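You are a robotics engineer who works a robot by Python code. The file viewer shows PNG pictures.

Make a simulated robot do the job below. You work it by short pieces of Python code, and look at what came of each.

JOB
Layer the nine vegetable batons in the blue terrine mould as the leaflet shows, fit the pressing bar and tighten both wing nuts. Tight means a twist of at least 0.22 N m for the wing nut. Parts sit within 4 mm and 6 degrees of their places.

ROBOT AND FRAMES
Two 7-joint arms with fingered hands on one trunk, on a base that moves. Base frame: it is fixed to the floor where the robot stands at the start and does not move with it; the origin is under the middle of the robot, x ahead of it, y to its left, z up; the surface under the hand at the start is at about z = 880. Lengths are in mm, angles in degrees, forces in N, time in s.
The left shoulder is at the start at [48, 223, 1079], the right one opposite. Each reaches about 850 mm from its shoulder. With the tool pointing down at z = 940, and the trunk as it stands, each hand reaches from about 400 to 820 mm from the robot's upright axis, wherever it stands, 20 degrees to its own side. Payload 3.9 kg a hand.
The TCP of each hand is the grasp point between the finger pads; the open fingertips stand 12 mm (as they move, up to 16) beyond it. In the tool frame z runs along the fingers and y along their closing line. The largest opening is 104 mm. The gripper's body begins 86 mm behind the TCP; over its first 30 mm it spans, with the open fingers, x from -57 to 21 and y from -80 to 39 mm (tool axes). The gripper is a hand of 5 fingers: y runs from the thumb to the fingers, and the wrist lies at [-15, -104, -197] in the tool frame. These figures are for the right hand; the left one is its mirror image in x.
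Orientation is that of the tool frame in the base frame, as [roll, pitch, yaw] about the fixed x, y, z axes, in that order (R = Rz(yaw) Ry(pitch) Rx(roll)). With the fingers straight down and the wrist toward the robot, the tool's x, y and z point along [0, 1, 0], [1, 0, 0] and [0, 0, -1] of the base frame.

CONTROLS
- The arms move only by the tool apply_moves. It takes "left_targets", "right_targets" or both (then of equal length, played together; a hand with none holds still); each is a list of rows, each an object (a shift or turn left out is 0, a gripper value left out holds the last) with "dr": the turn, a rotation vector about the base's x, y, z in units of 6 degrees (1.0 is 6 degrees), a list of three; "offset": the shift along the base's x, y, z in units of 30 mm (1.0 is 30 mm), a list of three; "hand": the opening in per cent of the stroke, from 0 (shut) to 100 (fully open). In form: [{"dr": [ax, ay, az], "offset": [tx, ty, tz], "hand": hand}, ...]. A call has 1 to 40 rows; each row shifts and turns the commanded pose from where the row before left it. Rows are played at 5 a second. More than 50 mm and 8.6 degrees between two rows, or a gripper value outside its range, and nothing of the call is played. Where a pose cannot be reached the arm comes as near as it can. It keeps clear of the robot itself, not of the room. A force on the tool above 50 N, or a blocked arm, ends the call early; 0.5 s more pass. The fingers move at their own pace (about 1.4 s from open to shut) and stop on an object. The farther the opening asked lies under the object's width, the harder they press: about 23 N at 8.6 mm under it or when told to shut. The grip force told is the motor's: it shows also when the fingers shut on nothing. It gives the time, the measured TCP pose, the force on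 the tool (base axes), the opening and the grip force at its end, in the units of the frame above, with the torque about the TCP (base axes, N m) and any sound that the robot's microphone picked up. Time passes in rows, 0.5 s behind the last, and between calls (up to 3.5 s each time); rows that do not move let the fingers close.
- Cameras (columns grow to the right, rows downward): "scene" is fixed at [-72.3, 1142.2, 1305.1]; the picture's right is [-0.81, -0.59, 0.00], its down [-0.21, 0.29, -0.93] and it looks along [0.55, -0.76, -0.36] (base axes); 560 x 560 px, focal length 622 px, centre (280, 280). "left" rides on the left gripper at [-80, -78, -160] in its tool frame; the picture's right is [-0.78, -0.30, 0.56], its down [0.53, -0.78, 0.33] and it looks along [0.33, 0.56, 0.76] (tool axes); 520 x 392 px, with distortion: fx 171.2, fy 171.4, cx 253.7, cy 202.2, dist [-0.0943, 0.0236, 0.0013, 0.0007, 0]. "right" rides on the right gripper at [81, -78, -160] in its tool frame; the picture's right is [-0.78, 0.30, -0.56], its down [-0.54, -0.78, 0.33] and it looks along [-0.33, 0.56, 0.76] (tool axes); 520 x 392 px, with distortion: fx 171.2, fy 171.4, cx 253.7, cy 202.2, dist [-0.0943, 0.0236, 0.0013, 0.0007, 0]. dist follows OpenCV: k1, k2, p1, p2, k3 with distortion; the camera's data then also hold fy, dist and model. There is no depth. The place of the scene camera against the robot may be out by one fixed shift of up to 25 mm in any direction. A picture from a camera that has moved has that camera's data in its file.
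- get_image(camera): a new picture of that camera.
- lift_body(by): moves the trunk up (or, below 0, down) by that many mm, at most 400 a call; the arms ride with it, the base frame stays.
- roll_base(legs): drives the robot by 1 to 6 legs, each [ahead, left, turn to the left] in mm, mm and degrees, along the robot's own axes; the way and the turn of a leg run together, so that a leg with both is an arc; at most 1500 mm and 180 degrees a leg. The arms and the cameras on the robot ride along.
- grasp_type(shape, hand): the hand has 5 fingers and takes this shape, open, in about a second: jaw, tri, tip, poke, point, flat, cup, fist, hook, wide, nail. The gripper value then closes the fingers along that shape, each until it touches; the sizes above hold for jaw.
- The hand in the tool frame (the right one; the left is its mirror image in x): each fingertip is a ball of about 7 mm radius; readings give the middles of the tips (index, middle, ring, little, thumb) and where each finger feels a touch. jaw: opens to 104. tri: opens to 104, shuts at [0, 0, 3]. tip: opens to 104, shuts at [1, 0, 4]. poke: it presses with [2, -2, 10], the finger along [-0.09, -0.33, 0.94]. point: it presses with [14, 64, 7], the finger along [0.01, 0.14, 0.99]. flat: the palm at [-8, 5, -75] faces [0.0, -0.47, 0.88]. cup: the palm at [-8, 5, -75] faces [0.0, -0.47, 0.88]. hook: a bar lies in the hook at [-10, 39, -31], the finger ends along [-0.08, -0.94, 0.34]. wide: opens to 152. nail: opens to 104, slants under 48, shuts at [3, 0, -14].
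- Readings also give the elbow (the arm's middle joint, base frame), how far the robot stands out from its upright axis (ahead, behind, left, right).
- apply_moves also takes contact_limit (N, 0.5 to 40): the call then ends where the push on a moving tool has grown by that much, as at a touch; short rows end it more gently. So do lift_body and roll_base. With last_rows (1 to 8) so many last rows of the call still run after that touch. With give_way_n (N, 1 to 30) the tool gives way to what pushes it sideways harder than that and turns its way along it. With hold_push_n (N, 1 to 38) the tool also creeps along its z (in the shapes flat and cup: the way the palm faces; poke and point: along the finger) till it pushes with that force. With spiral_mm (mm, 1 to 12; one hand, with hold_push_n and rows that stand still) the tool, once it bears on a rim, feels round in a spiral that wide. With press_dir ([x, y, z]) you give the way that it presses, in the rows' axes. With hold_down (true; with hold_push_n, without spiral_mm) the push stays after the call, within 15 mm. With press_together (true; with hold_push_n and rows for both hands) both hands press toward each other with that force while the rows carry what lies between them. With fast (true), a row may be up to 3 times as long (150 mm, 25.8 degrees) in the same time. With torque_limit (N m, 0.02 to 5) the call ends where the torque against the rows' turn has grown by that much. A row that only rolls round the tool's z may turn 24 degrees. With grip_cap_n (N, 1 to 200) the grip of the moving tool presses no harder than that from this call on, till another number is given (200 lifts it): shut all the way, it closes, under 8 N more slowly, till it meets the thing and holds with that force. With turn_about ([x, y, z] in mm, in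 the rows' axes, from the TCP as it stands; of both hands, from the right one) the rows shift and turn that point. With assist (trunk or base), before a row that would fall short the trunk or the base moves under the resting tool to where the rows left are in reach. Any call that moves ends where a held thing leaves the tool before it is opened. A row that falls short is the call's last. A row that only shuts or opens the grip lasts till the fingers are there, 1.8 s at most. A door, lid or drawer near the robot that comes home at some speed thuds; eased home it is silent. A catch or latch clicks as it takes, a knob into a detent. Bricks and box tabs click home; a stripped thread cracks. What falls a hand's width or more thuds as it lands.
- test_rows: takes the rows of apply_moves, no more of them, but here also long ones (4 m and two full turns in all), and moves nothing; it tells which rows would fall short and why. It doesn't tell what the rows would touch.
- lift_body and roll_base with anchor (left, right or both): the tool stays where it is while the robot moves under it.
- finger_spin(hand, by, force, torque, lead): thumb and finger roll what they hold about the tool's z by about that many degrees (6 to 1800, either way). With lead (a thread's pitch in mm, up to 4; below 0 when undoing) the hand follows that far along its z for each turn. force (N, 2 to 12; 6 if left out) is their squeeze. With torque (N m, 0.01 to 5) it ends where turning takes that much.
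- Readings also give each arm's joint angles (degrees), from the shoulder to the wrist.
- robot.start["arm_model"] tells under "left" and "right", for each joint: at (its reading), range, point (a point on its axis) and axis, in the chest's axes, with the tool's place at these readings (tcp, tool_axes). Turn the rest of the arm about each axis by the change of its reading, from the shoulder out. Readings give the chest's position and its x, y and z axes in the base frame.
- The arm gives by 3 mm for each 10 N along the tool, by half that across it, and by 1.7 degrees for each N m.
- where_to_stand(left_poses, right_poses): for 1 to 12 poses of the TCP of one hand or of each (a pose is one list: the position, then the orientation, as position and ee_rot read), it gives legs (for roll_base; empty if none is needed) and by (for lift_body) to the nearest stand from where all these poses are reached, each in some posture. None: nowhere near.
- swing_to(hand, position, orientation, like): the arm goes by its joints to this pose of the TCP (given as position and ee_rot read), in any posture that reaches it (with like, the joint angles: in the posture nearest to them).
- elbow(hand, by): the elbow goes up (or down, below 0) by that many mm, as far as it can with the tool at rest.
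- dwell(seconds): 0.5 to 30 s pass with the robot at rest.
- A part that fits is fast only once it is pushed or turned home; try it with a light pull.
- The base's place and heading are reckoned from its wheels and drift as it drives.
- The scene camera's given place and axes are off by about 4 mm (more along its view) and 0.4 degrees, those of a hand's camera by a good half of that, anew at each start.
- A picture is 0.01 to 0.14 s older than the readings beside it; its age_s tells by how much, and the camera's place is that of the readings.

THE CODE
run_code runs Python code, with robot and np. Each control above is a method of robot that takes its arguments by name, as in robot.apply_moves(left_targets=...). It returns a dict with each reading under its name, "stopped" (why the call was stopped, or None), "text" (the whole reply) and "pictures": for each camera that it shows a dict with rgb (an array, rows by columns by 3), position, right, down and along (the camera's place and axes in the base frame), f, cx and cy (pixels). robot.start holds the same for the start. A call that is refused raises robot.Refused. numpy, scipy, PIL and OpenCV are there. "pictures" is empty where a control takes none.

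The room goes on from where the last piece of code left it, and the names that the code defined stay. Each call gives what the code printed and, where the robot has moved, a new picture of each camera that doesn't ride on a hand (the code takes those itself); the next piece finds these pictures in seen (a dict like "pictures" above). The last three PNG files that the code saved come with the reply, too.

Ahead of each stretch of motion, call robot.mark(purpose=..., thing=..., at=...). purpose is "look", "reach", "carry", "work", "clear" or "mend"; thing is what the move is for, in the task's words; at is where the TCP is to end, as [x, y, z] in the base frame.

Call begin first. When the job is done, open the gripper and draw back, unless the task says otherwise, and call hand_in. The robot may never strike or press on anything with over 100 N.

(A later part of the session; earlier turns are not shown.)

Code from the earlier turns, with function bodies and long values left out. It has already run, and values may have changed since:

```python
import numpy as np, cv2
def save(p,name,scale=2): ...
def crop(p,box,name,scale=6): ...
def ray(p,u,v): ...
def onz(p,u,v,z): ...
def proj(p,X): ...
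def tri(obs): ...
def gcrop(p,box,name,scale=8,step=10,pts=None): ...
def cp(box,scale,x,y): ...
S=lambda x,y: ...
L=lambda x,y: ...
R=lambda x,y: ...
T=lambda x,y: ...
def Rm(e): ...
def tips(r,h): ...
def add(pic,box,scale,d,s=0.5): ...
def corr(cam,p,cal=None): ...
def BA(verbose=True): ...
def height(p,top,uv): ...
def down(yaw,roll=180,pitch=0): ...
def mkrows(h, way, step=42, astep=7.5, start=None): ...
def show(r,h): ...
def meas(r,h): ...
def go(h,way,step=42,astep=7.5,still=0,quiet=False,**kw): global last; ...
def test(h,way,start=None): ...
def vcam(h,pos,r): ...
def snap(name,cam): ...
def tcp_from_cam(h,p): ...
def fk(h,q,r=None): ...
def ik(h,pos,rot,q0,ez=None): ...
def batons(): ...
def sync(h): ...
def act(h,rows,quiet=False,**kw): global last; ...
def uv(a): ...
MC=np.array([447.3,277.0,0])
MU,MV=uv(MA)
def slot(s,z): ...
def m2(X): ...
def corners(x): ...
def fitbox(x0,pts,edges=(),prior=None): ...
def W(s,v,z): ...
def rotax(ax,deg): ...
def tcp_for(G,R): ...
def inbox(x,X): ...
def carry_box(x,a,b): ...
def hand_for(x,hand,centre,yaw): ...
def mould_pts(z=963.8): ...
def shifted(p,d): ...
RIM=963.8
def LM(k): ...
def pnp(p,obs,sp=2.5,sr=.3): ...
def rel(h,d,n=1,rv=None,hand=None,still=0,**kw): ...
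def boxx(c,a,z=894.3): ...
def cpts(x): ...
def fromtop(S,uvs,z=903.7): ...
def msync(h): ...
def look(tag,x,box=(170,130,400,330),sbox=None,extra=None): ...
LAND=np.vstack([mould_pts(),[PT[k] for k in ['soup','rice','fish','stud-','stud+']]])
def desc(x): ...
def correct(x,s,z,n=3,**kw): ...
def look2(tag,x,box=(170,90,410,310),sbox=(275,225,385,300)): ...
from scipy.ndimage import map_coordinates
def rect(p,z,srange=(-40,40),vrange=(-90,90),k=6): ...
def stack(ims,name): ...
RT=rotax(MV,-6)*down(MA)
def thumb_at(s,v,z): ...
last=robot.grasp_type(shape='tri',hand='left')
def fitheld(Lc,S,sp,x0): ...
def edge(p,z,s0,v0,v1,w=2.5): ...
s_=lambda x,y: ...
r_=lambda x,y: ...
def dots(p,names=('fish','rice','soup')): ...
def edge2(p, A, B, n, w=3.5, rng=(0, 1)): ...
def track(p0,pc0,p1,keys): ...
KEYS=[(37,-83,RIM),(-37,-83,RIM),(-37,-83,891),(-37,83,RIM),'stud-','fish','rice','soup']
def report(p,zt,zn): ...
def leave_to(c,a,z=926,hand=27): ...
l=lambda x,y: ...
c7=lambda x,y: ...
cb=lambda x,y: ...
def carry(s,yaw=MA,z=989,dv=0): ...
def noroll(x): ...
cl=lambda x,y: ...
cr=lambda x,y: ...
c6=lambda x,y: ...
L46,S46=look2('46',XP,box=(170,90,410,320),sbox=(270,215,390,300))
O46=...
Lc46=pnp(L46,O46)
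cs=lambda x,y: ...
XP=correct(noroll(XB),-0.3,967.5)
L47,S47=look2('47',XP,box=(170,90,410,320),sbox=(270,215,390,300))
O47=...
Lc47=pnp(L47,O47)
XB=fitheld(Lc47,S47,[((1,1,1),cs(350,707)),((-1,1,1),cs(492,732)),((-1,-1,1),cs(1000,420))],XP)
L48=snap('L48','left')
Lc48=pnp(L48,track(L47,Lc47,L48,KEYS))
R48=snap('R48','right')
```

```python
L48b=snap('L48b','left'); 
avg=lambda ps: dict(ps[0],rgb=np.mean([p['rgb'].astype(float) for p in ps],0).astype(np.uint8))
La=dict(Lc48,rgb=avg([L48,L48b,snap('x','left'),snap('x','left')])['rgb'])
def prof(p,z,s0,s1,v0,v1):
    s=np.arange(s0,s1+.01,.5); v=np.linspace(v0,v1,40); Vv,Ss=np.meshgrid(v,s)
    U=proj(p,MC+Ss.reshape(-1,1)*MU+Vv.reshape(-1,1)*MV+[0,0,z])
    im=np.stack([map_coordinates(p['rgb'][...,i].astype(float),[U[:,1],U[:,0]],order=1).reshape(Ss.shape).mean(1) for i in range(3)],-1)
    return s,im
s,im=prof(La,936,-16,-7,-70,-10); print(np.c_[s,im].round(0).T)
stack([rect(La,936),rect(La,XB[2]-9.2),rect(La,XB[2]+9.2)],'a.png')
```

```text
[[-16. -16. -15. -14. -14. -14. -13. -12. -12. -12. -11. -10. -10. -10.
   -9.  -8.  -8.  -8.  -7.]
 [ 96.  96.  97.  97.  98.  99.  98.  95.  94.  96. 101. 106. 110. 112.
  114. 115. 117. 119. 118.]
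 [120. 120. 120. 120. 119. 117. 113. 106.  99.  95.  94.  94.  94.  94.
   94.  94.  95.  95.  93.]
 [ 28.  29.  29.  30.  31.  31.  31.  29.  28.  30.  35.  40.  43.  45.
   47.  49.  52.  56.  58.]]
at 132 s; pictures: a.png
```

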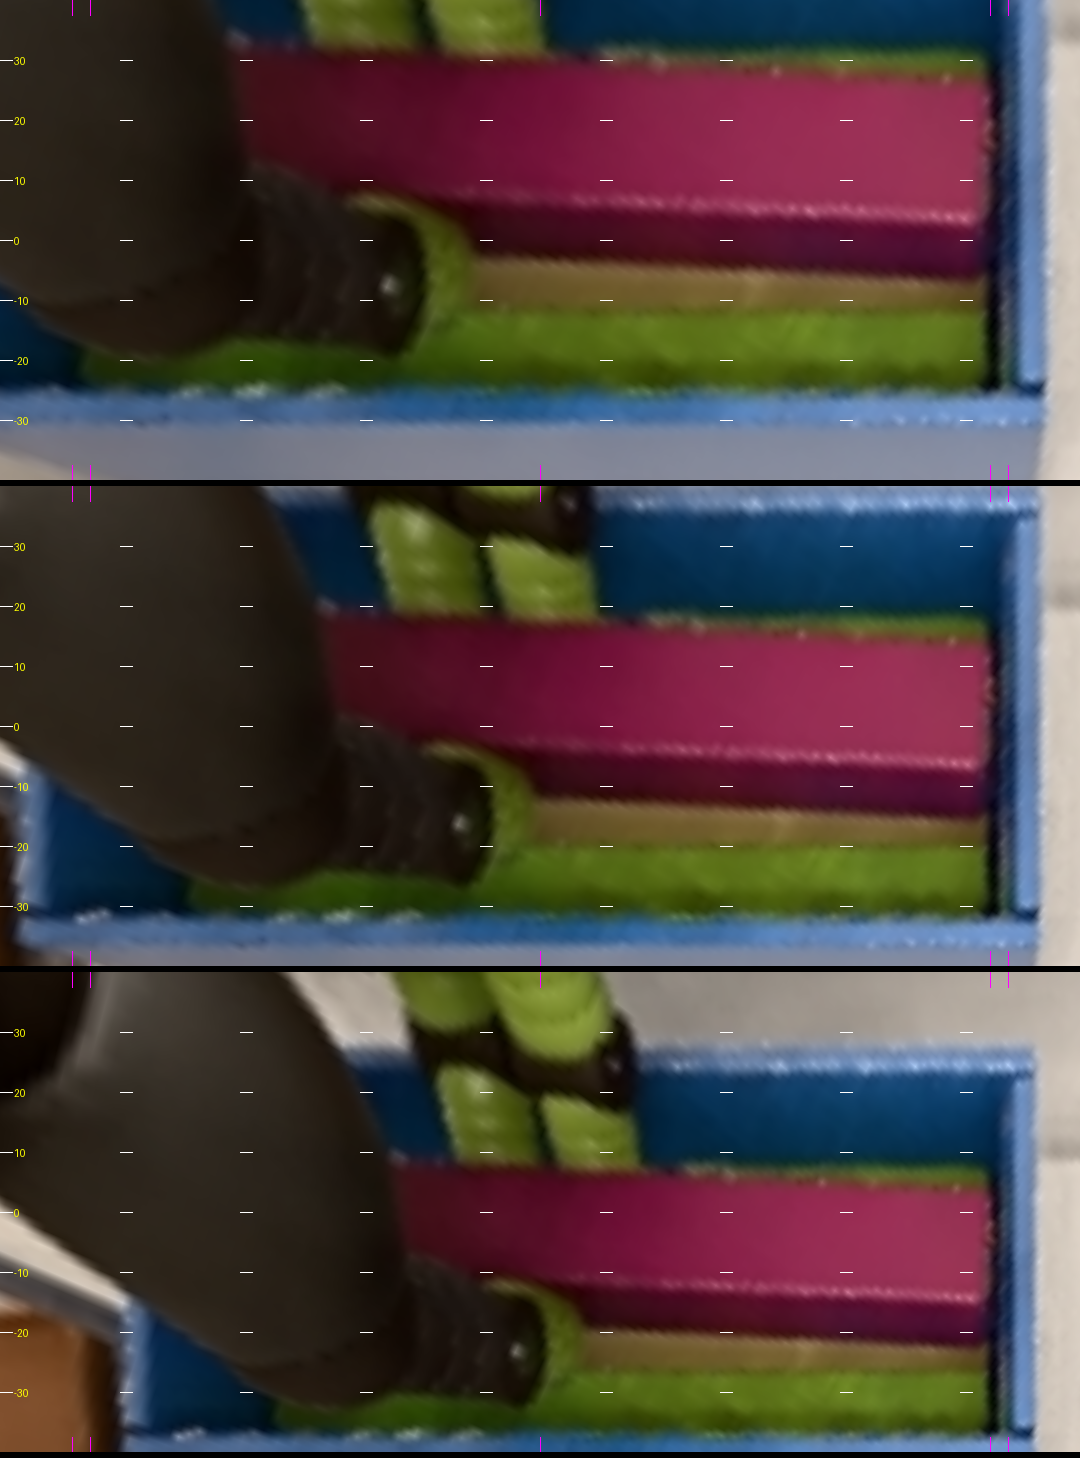

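```python
def fresh(Lc,Lraw,n=3):
    ps=[snap('x','left') for _ in range(n)]; p=dict(ps[0],rgb=avg(ps)['rgb']); return pnp(p,track(Lraw,Lc,p,KEYS)),p
def line(p,z,s0,vs,w=3,half=6):
    e=[edge(p,z,s0(v) if callable(s0) else s0,v-half,v+half,w=w) for v in vs]; k=np.polyfit(vs,e,1); print('  z',round(z,1),e,'s(0)',round(k[1],2),'yaw',round(-np.degrees(k[0]),2)); return k
Lc48,L48=fresh(Lc47,L47)
zc=XB[2]
k=line(Lc48,zc-9.2,lambda v:-12.2+v*.042,[-66,-54,-42,-30,-18,-8],w=2); k2=line(Lc48,zc+9.2,lambda v:7.3+v*.042,[-66,-54,-42,-5,8,17],w=1.5)
line(Lc48,936,-12,[-66,-50,-30,-10,5],w=1.5); line(Lc48,936,31.5,[-68,-58],w=1.5)
stack([rect(Lc48,936),rect(Lc48,zc-9.2)],'a.png')
```

```text
pnp [-1.6 -2.  -3. ] [ 0.  -0.1  0.1] res [ 0.   0.1 -0.  -0.1 -0.  -0.1  0.  -0.1  0.2  0.1 -0.1  0.1 -0.1  0.
 -0.1 -0. ]
  z 958.9 [-15.27, -14.77, -14.01, -13.61, -12.81, -12.44] s(0) -12.01 yaw -2.86
  z 977.3 [3.98, 4.83, 6.99, 7.14, 8.09, 8.01] s(0) 7.57 yaw -2.58
  z 936 [-12.35, -12.5, -11.1, -12.7, -12.3] s(0) -12.21 yaw 0.04
  z 936 [31.4, 31.3] s(0) 30.72 yaw 0.57
at 132 s; pictures: a.png
```

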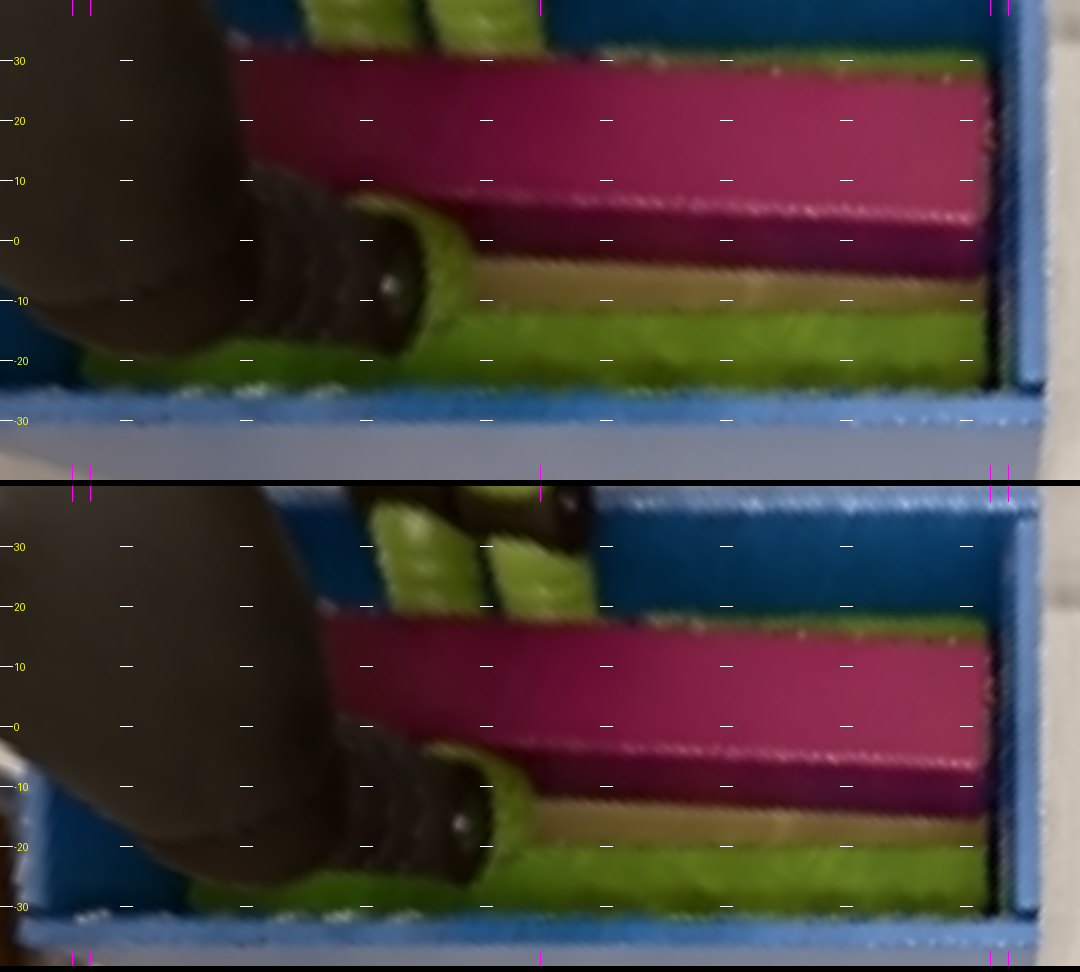

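```python
S48=snap('S48','scene'); S48=dict(S48,rgb=avg([S48,snap('x','scene'),snap('x','scene')])['rgb'])
gcrop(S48,(285,238,360,288),'a.png',20,pts=cpts(XB)); gcrop(S47,(285,238,360,288),'b.png',20,pts=cpts(XB))
```

```text
at 132 s; pictures: a.png, b.png
```

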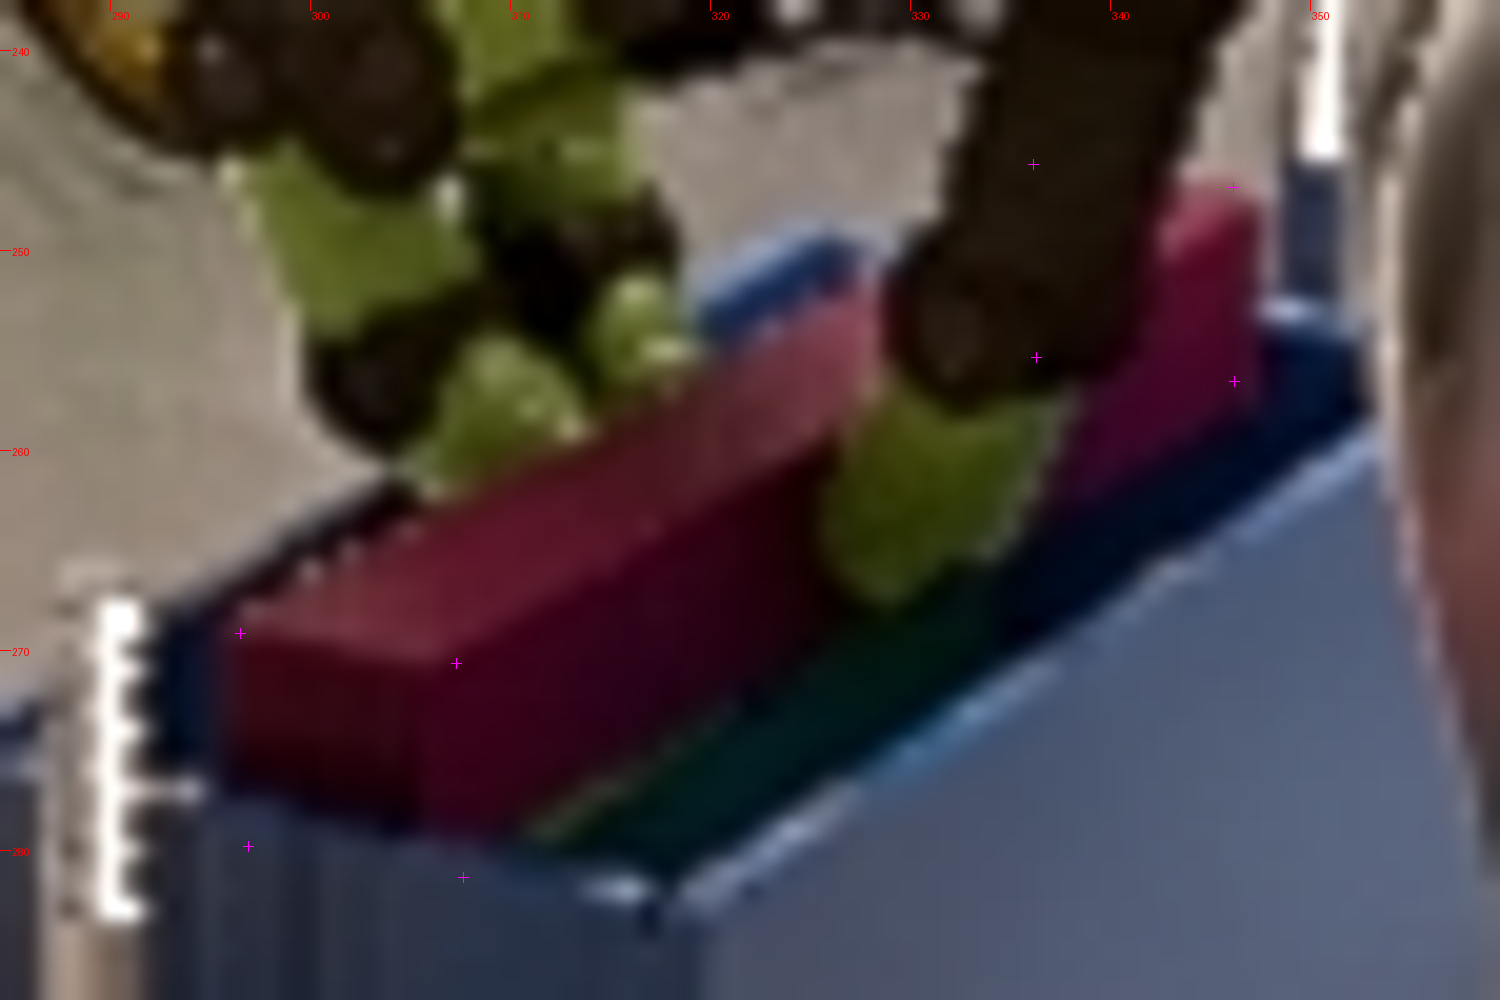

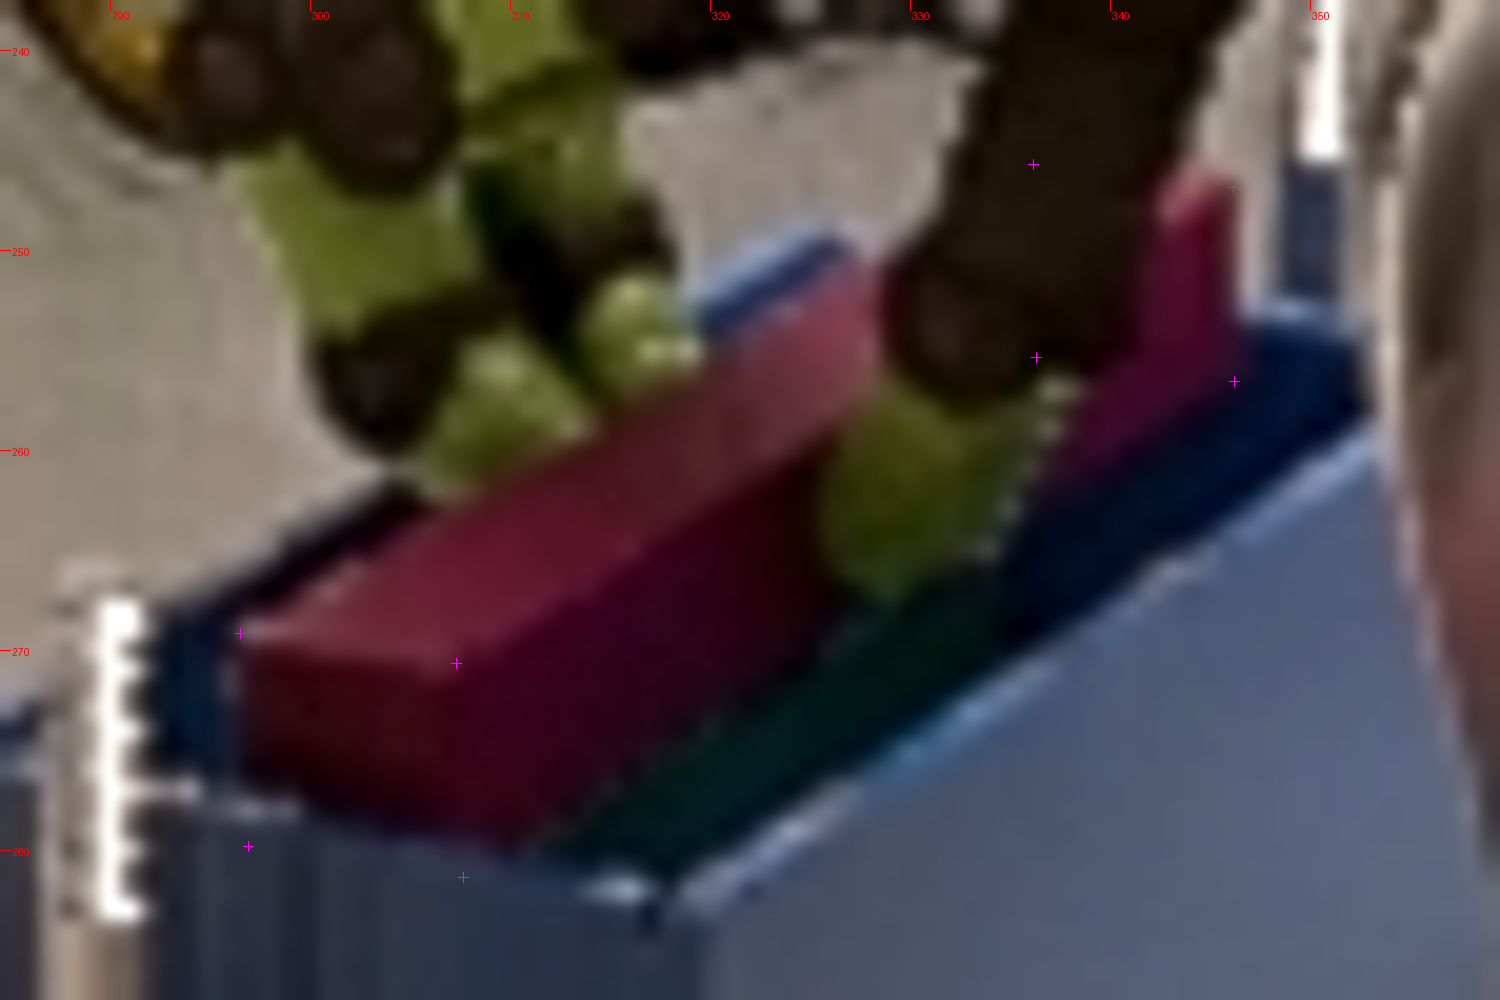

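```python
rel('left',1.9*MU-0.6*MV,rv=np.array([0,0,2.3])-0.5*MU,still=1)
def fresh2(prevraw,prevc,n=3):
    ps=[snap('x','left') for _ in range(n)]; p=dict(ps[0],rgb=avg(ps)['rgb']); return pnp(p,track(prevraw,prevc,p,KEYS)),p
Lc49,L49=fresh2(L48,Lc48)
k=line(Lc49,zc-9.2,-10.3,[-66,-54,-42,-30,-18,-8],w=2); k2=line(Lc49,zc+9.2,9.5,[-66,-54,-42,-5,8,17],w=1.5)
line(Lc49,936,-12,[-66,-50,-30,-10,5],w=1.5)
S49=snap('S49','scene'); gcrop(S49,(285,238,360,288),'b.png',16,pts=cpts(XP))
stack([rect(Lc49,936),rect(Lc49,zc-9.2)],'a.png')
```

```text
t 132.9 stopped None
  left_position [449.7, 278.7, 975.1]
  left_ee_rot [179.8, 0.7, 95.0]
  left_force [1.1, 0.7, -1.6]
  left_moment [0.02, -0.01, 0.02]
  left_finger_gap 14.9
  left_gripper_force 2.8
  left_shape tri
  left_fingertips [[-8.2, 14.6, 4.0], [8.5, 14.0, 4.7], [24.7, -4.7, -62.0], [36.6, -5.5, -68.3], [1.0, -18.6, 3.1]]
  left_touch [[-9.4, 9.4, 3.4], [9.2, 9.3, 3.7], None, None, [1.2, -10.9, 2.8]]
  left_joint angles [74.3, 64.0, -42.8, 127.5, 64.5, -97.7, 56.0]
  left joints allow a turn about the tool's z of [220.0, -130.0]
pnp [ 1.  -1.1 -0.8] [-0.   0.1 -0. ] res [ 0.3 -0.   0.   0.2 -0.2  0.   0.  -0.1 -0.1 -0.2  0.   0.1 -0.   0.
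 -0.   0.1]
  z 958.9 [-11.45, -11.05, -10.75, -10.5, -10.1, -9.95] s(0) -9.69 yaw -1.48
  z 977.3 [8.7, 8.9, 9.0, 9.85, 9.9, 9.7] s(0) 9.69 yaw -0.84
  z 936 [-12.7, -12.8, -12.55, -12.6, -12.35] s(0) -12.45 yaw -0.28
at 133 s; pictures: scene, b.png, a.png
```

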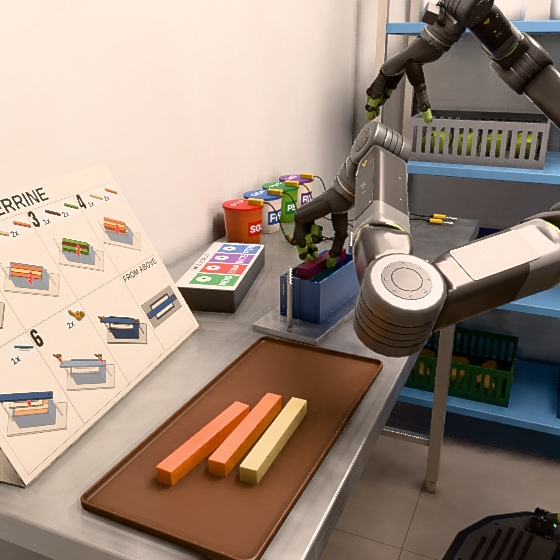

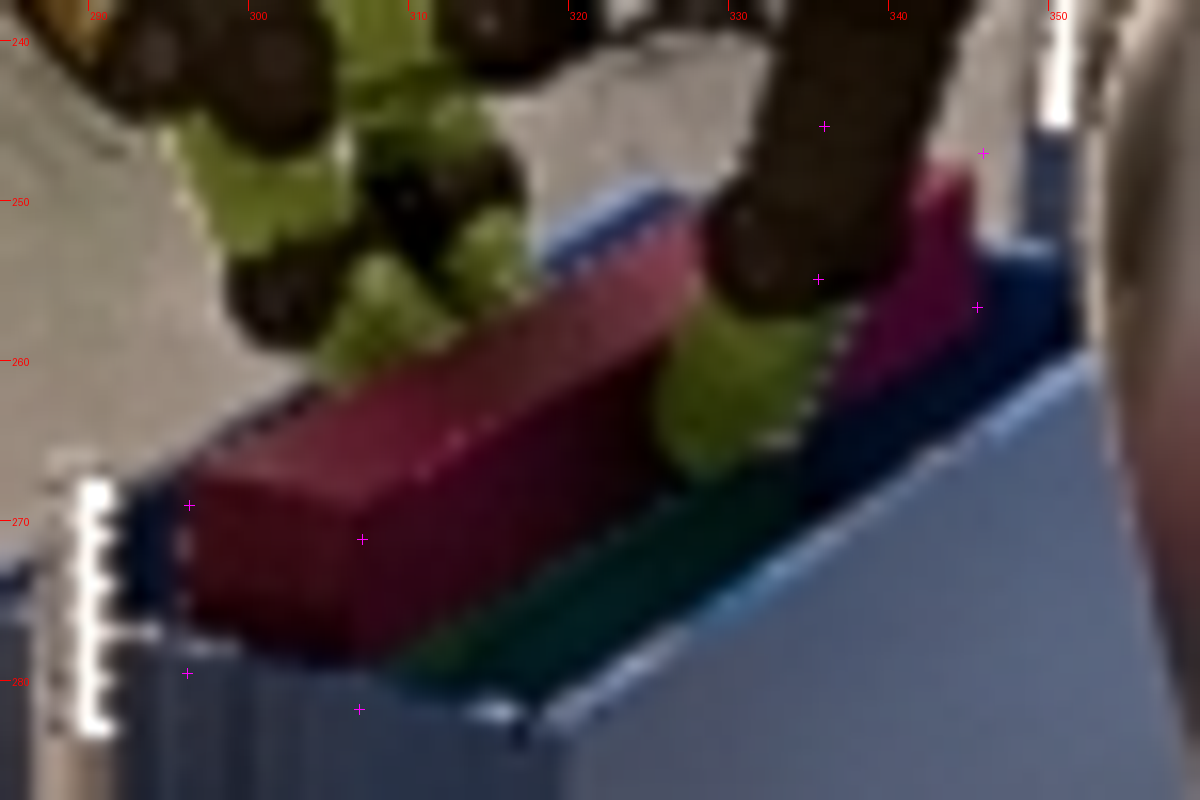

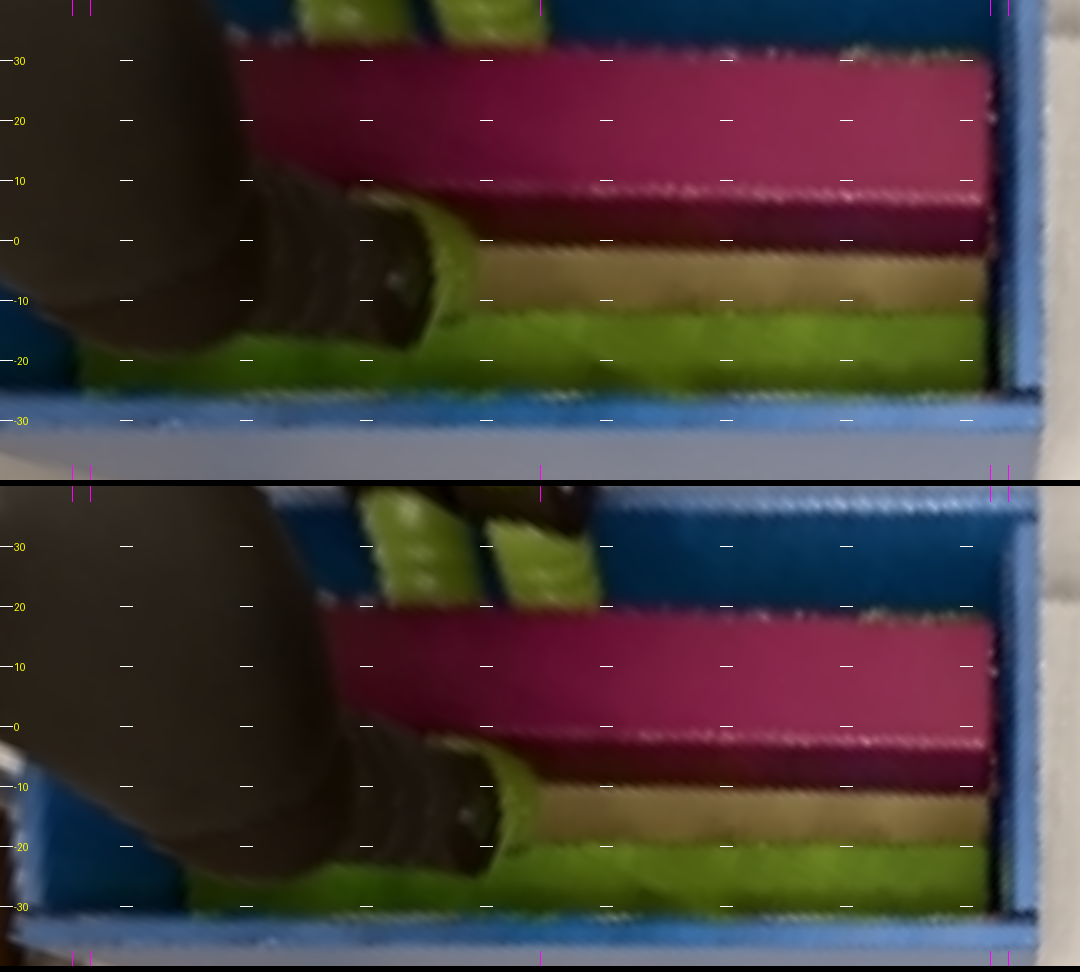

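```python
robot.mark(purpose='clear',thing='purple baton',at=last['left_position'])
act('left',[{'hand':27}])
Lc50,L50=fresh2(L49,Lc49,1); R50=snap('R50','right')
gcrop(Lc50,(170,140,410,320),'a.png',6); stack([rect(Lc50,936),rect(R50,936)],'b.png')
```

```text
t 134.4 stopped None
  left_position [449.7, 278.8, 975.2]
  left_ee_rot [179.8, 0.7, 95.0]
  left_force [0.9, 0.2, -0.2]
  left_mean force [0.14, 0.21, -0.18]
  left_moment [0.02, -0.01, 0.02]
  left_finger_gap 27.6
  left_gripper_force 0.0
  left_shape tri
  left_fingertips [[-8.2, 20.9, 3.8], [8.7, 20.8, 3.5], [24.5, -6.6, -56.5], [35.8, -9.0, -63.4], [-0.7, -22.9, 3.5]]
  left_joint angles [74.3, 64.0, -42.8, 127.5, 64.5, -97.7, 55.9]
  left joints allow a turn about the tool's z of [220.0, -130.0]
pnp [ 1.  -1.1 -0.8] [-0.   0.1 -0. ] res [ 0.   0.2  0.  -0.1  0.  -0.1 -0.1 -0.  -0.  -0.   0.   0.   0.   0.
  0.   0. ]
at 134 s; pictures: scene, a.png, b.png
```

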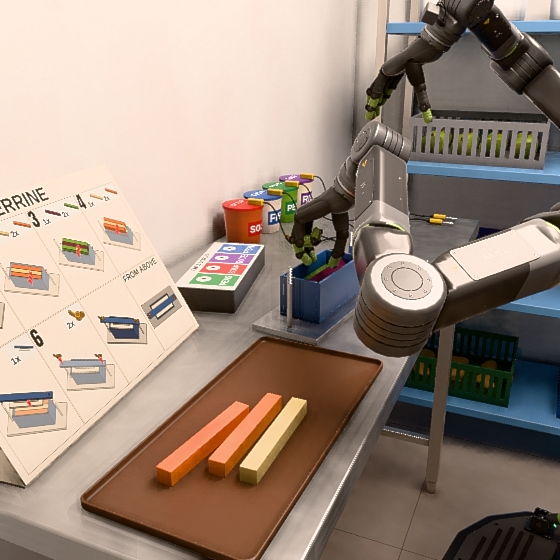

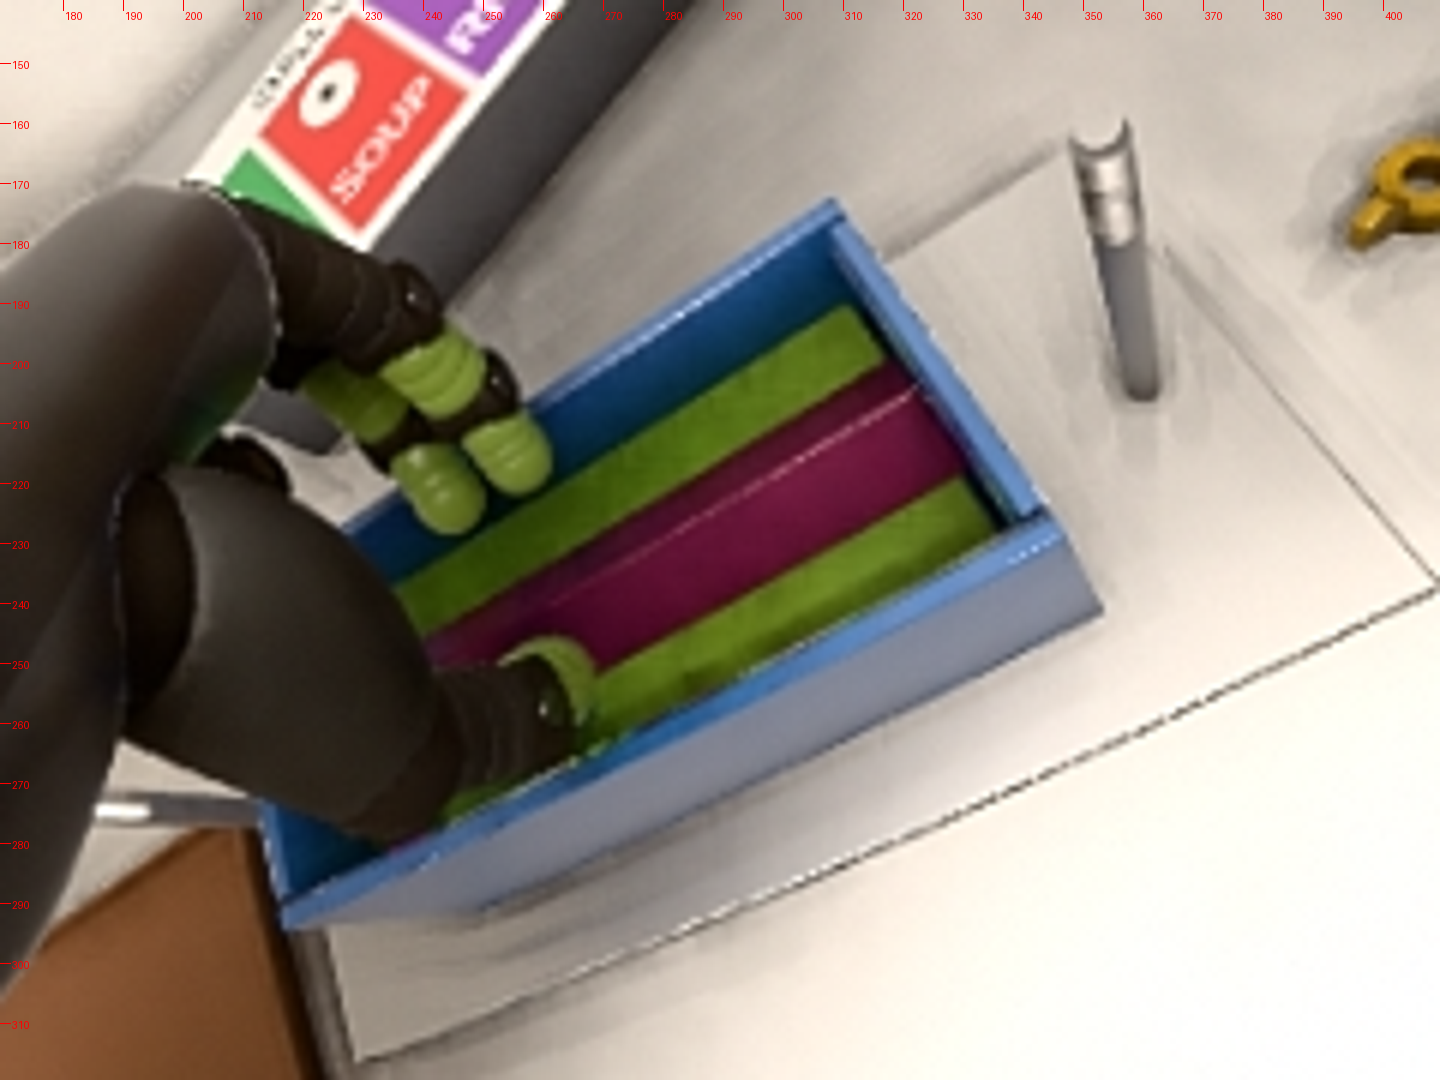

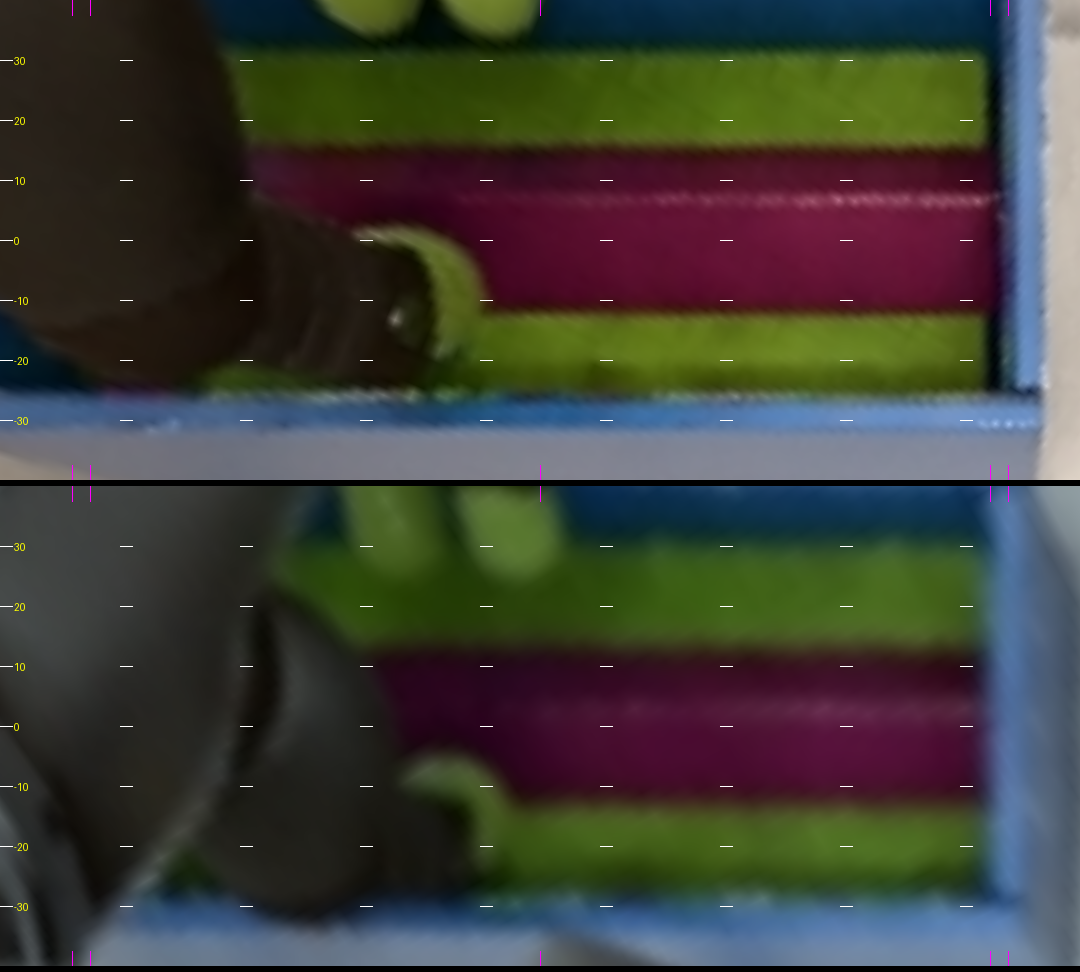

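```python
Lc50,L50=fresh2(L49,Lc49,4)
R50=dict(R50,rgb=avg([snap('x','right') for _ in range(4)])['rgb'])
print('cams',m2(Lc50['position']),m2(R50['position']))
def ridge(p,z,s0,v0,v1,w=3):
    s=np.arange(s0-w,s0+w,.1); v=np.linspace(v0,v1,60); Vv,Ss=np.meshgrid(v,s)
    U=proj(p,MC+Ss.reshape(-1,1)*MU+Vv.reshape(-1,1)*MV+[0,0,z])
    g=map_coordinates(p['rgb'][...,1].astype(float),[U[:,1],U[:,0]],order=3).reshape(Ss.shape).mean(1); return round(float(s[np.argmax(g)]),2)
for p in (Lc50,R50):
    print([(edge(p,936,31,*r,w=2),edge(p,936,14,*r),ridge(p,936,5,*r,w=4),edge(p,936,-12.5,*r)) for r in [(-70,-50),(-45,-20),(-15,3)]])
def sect(phi,a=20,b=18.4,e1=-12.3,e2=11.4):
    f=np.radians(phi); t=np.array([np.cos(f),np.sin(f)]); n=np.array([np.sin(f),-np.cos(f)])
    D=np.array([e1,0])+(e2-e1)*np.sin(f)*n; A=D-b*n; C=D+a*t; return A,A+a*t,C,D
for p in (Lc50,R50):
    cs_,cv_,cz_=m2(p['position'])
    for a_,b_ in ((20,18.4),(18.4,20)):
        for phi in (45,48,51):
            print(a_,phi,[round(cs_+(q[0]-cs_)*(cz_-936)/(cz_-936-q[1]),1) for q in sect(phi,a_,b_)[2::-1]])
```

```text
pnp [ 1.  -1.1 -0.8] [-0.   0.1 -0. ] res [ 0.   0.2  0.  -0.1  0.  -0.1 -0.1 -0.  -0.  -0.   0.   0.   0.   0.
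  0.   0. ]
cams [ -76.9  -77.5 1132.6] [-103.5 -143.3 1355. ]
[(31.35, 15.6, 6.7, -12.5), (31.35, 15.7, 6.8, -12.4), (31.4, 15.85, 6.8, -12.2)]
[(30.3, 13.3, 2.6, -13.5), (30.3, 13.35, 2.8, -13.35), (30.6, 13.3, 2.5, -13.25)]
20 45 [np.float64(14.8), np.float64(7.2), np.float64(-13.1)]
20 48 [np.float64(15.6), np.float64(7.1), np.float64(-12.7)]
20 51 [np.float64(16.5), np.float64(6.9), np.float64(-12.3)]
18.4 45 [np.float64(13.1), np.float64(4.8), np.float64(-13.9)]
18.4 48 [np.float64(14.0), np.float64(4.6), np.float64(-13.6)]
18.4 51 [np.float64(14.9), np.float64(4.4), np.float64(-13.2)]
20 45 [np.float64(14.3), np.float64(4.6), np.float64(-13.2)]
20 48 [np.float64(15.0), np.float64(4.5), np.float64(-12.8)]
20 51 [np.float64(15.7), np.float64(4.3), np.float64(-12.3)]
18.4 45 [np.float64(12.9), np.float64(2.3), np.float64(-14.1)]
18.4 48 [np.float64(13.6), np.float64(2.1), np.float64(-13.7)]
18.4 51 [np.float64(14.4), np.float64(1.9), np.float64(-13.3)]
at 134 s; pictures: none, as the robot has not moved
```

```python
def thumb_at2(s,v,z,th=(0,-46.5,2.8),R=None): return W(s,v,z)-(RT if R is None else R).apply(th)
robot.mark(purpose='mend',thing='purple baton',at=thumb_at2(15,4,945).tolist())
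p0=msync('left')[0]
go('left',[(p0+[2,0,14],None,None,15),(thumb_at2(14,-3,982),RT,75,14),(thumb_at2(19,-3,958),RT,75,12)],still=1)
print([m2(t) for t in tips(last,'left')])
L51=snap('L51','left'); S51=snap('S51','scene')
gcrop(L51,(170,130,440,380),'a.png',6,pts=np.vstack([LAND,tips(last,'left')[4]])); gcrop(S51,(255,215,375,310),'b.png',12,pts=np.vstack([LAND,tips(last,'left')]))
```

```text
t 136.5 stopped None
  left_position [512.4, 280.1, 963.3]
  left_ee_rot [174.4, -0.1, 95.3]
  left_force [-0.5, 0.8, 0.3]
  left_moment [0.03, 0.0, -0.01]
  left_finger_gap 79.3
  left_gripper_force 0.0
  left_shape tri
  left_fingertips [[-8.3, 45.8, 3.2], [8.9, 45.4, 4.5], [25.2, -6.7, -56.3], [36.4, -9.1, -62.1], [0.3, -47.6, 2.2]]
  left_joint angles [73.9, 59.3, -47.2, 119.4, 54.0, -91.0, 52.2]
  left joints allow a turn about the tool's z of [210.0, -140.0]
  rows 9 cmd [512.3 280.  965.6] err [ 0.1  0.1 -2.3]
[array([111. , -11.1, 964.6]), array([110.7,   6.1, 963.3]), array([  52.9,   22.2, 1018.7]), array([  50. ,   33.4, 1024.3]), array([ 18. ,  -2.6, 956.5])]
at 137 s; pictures: scene, a.png, b.png
```

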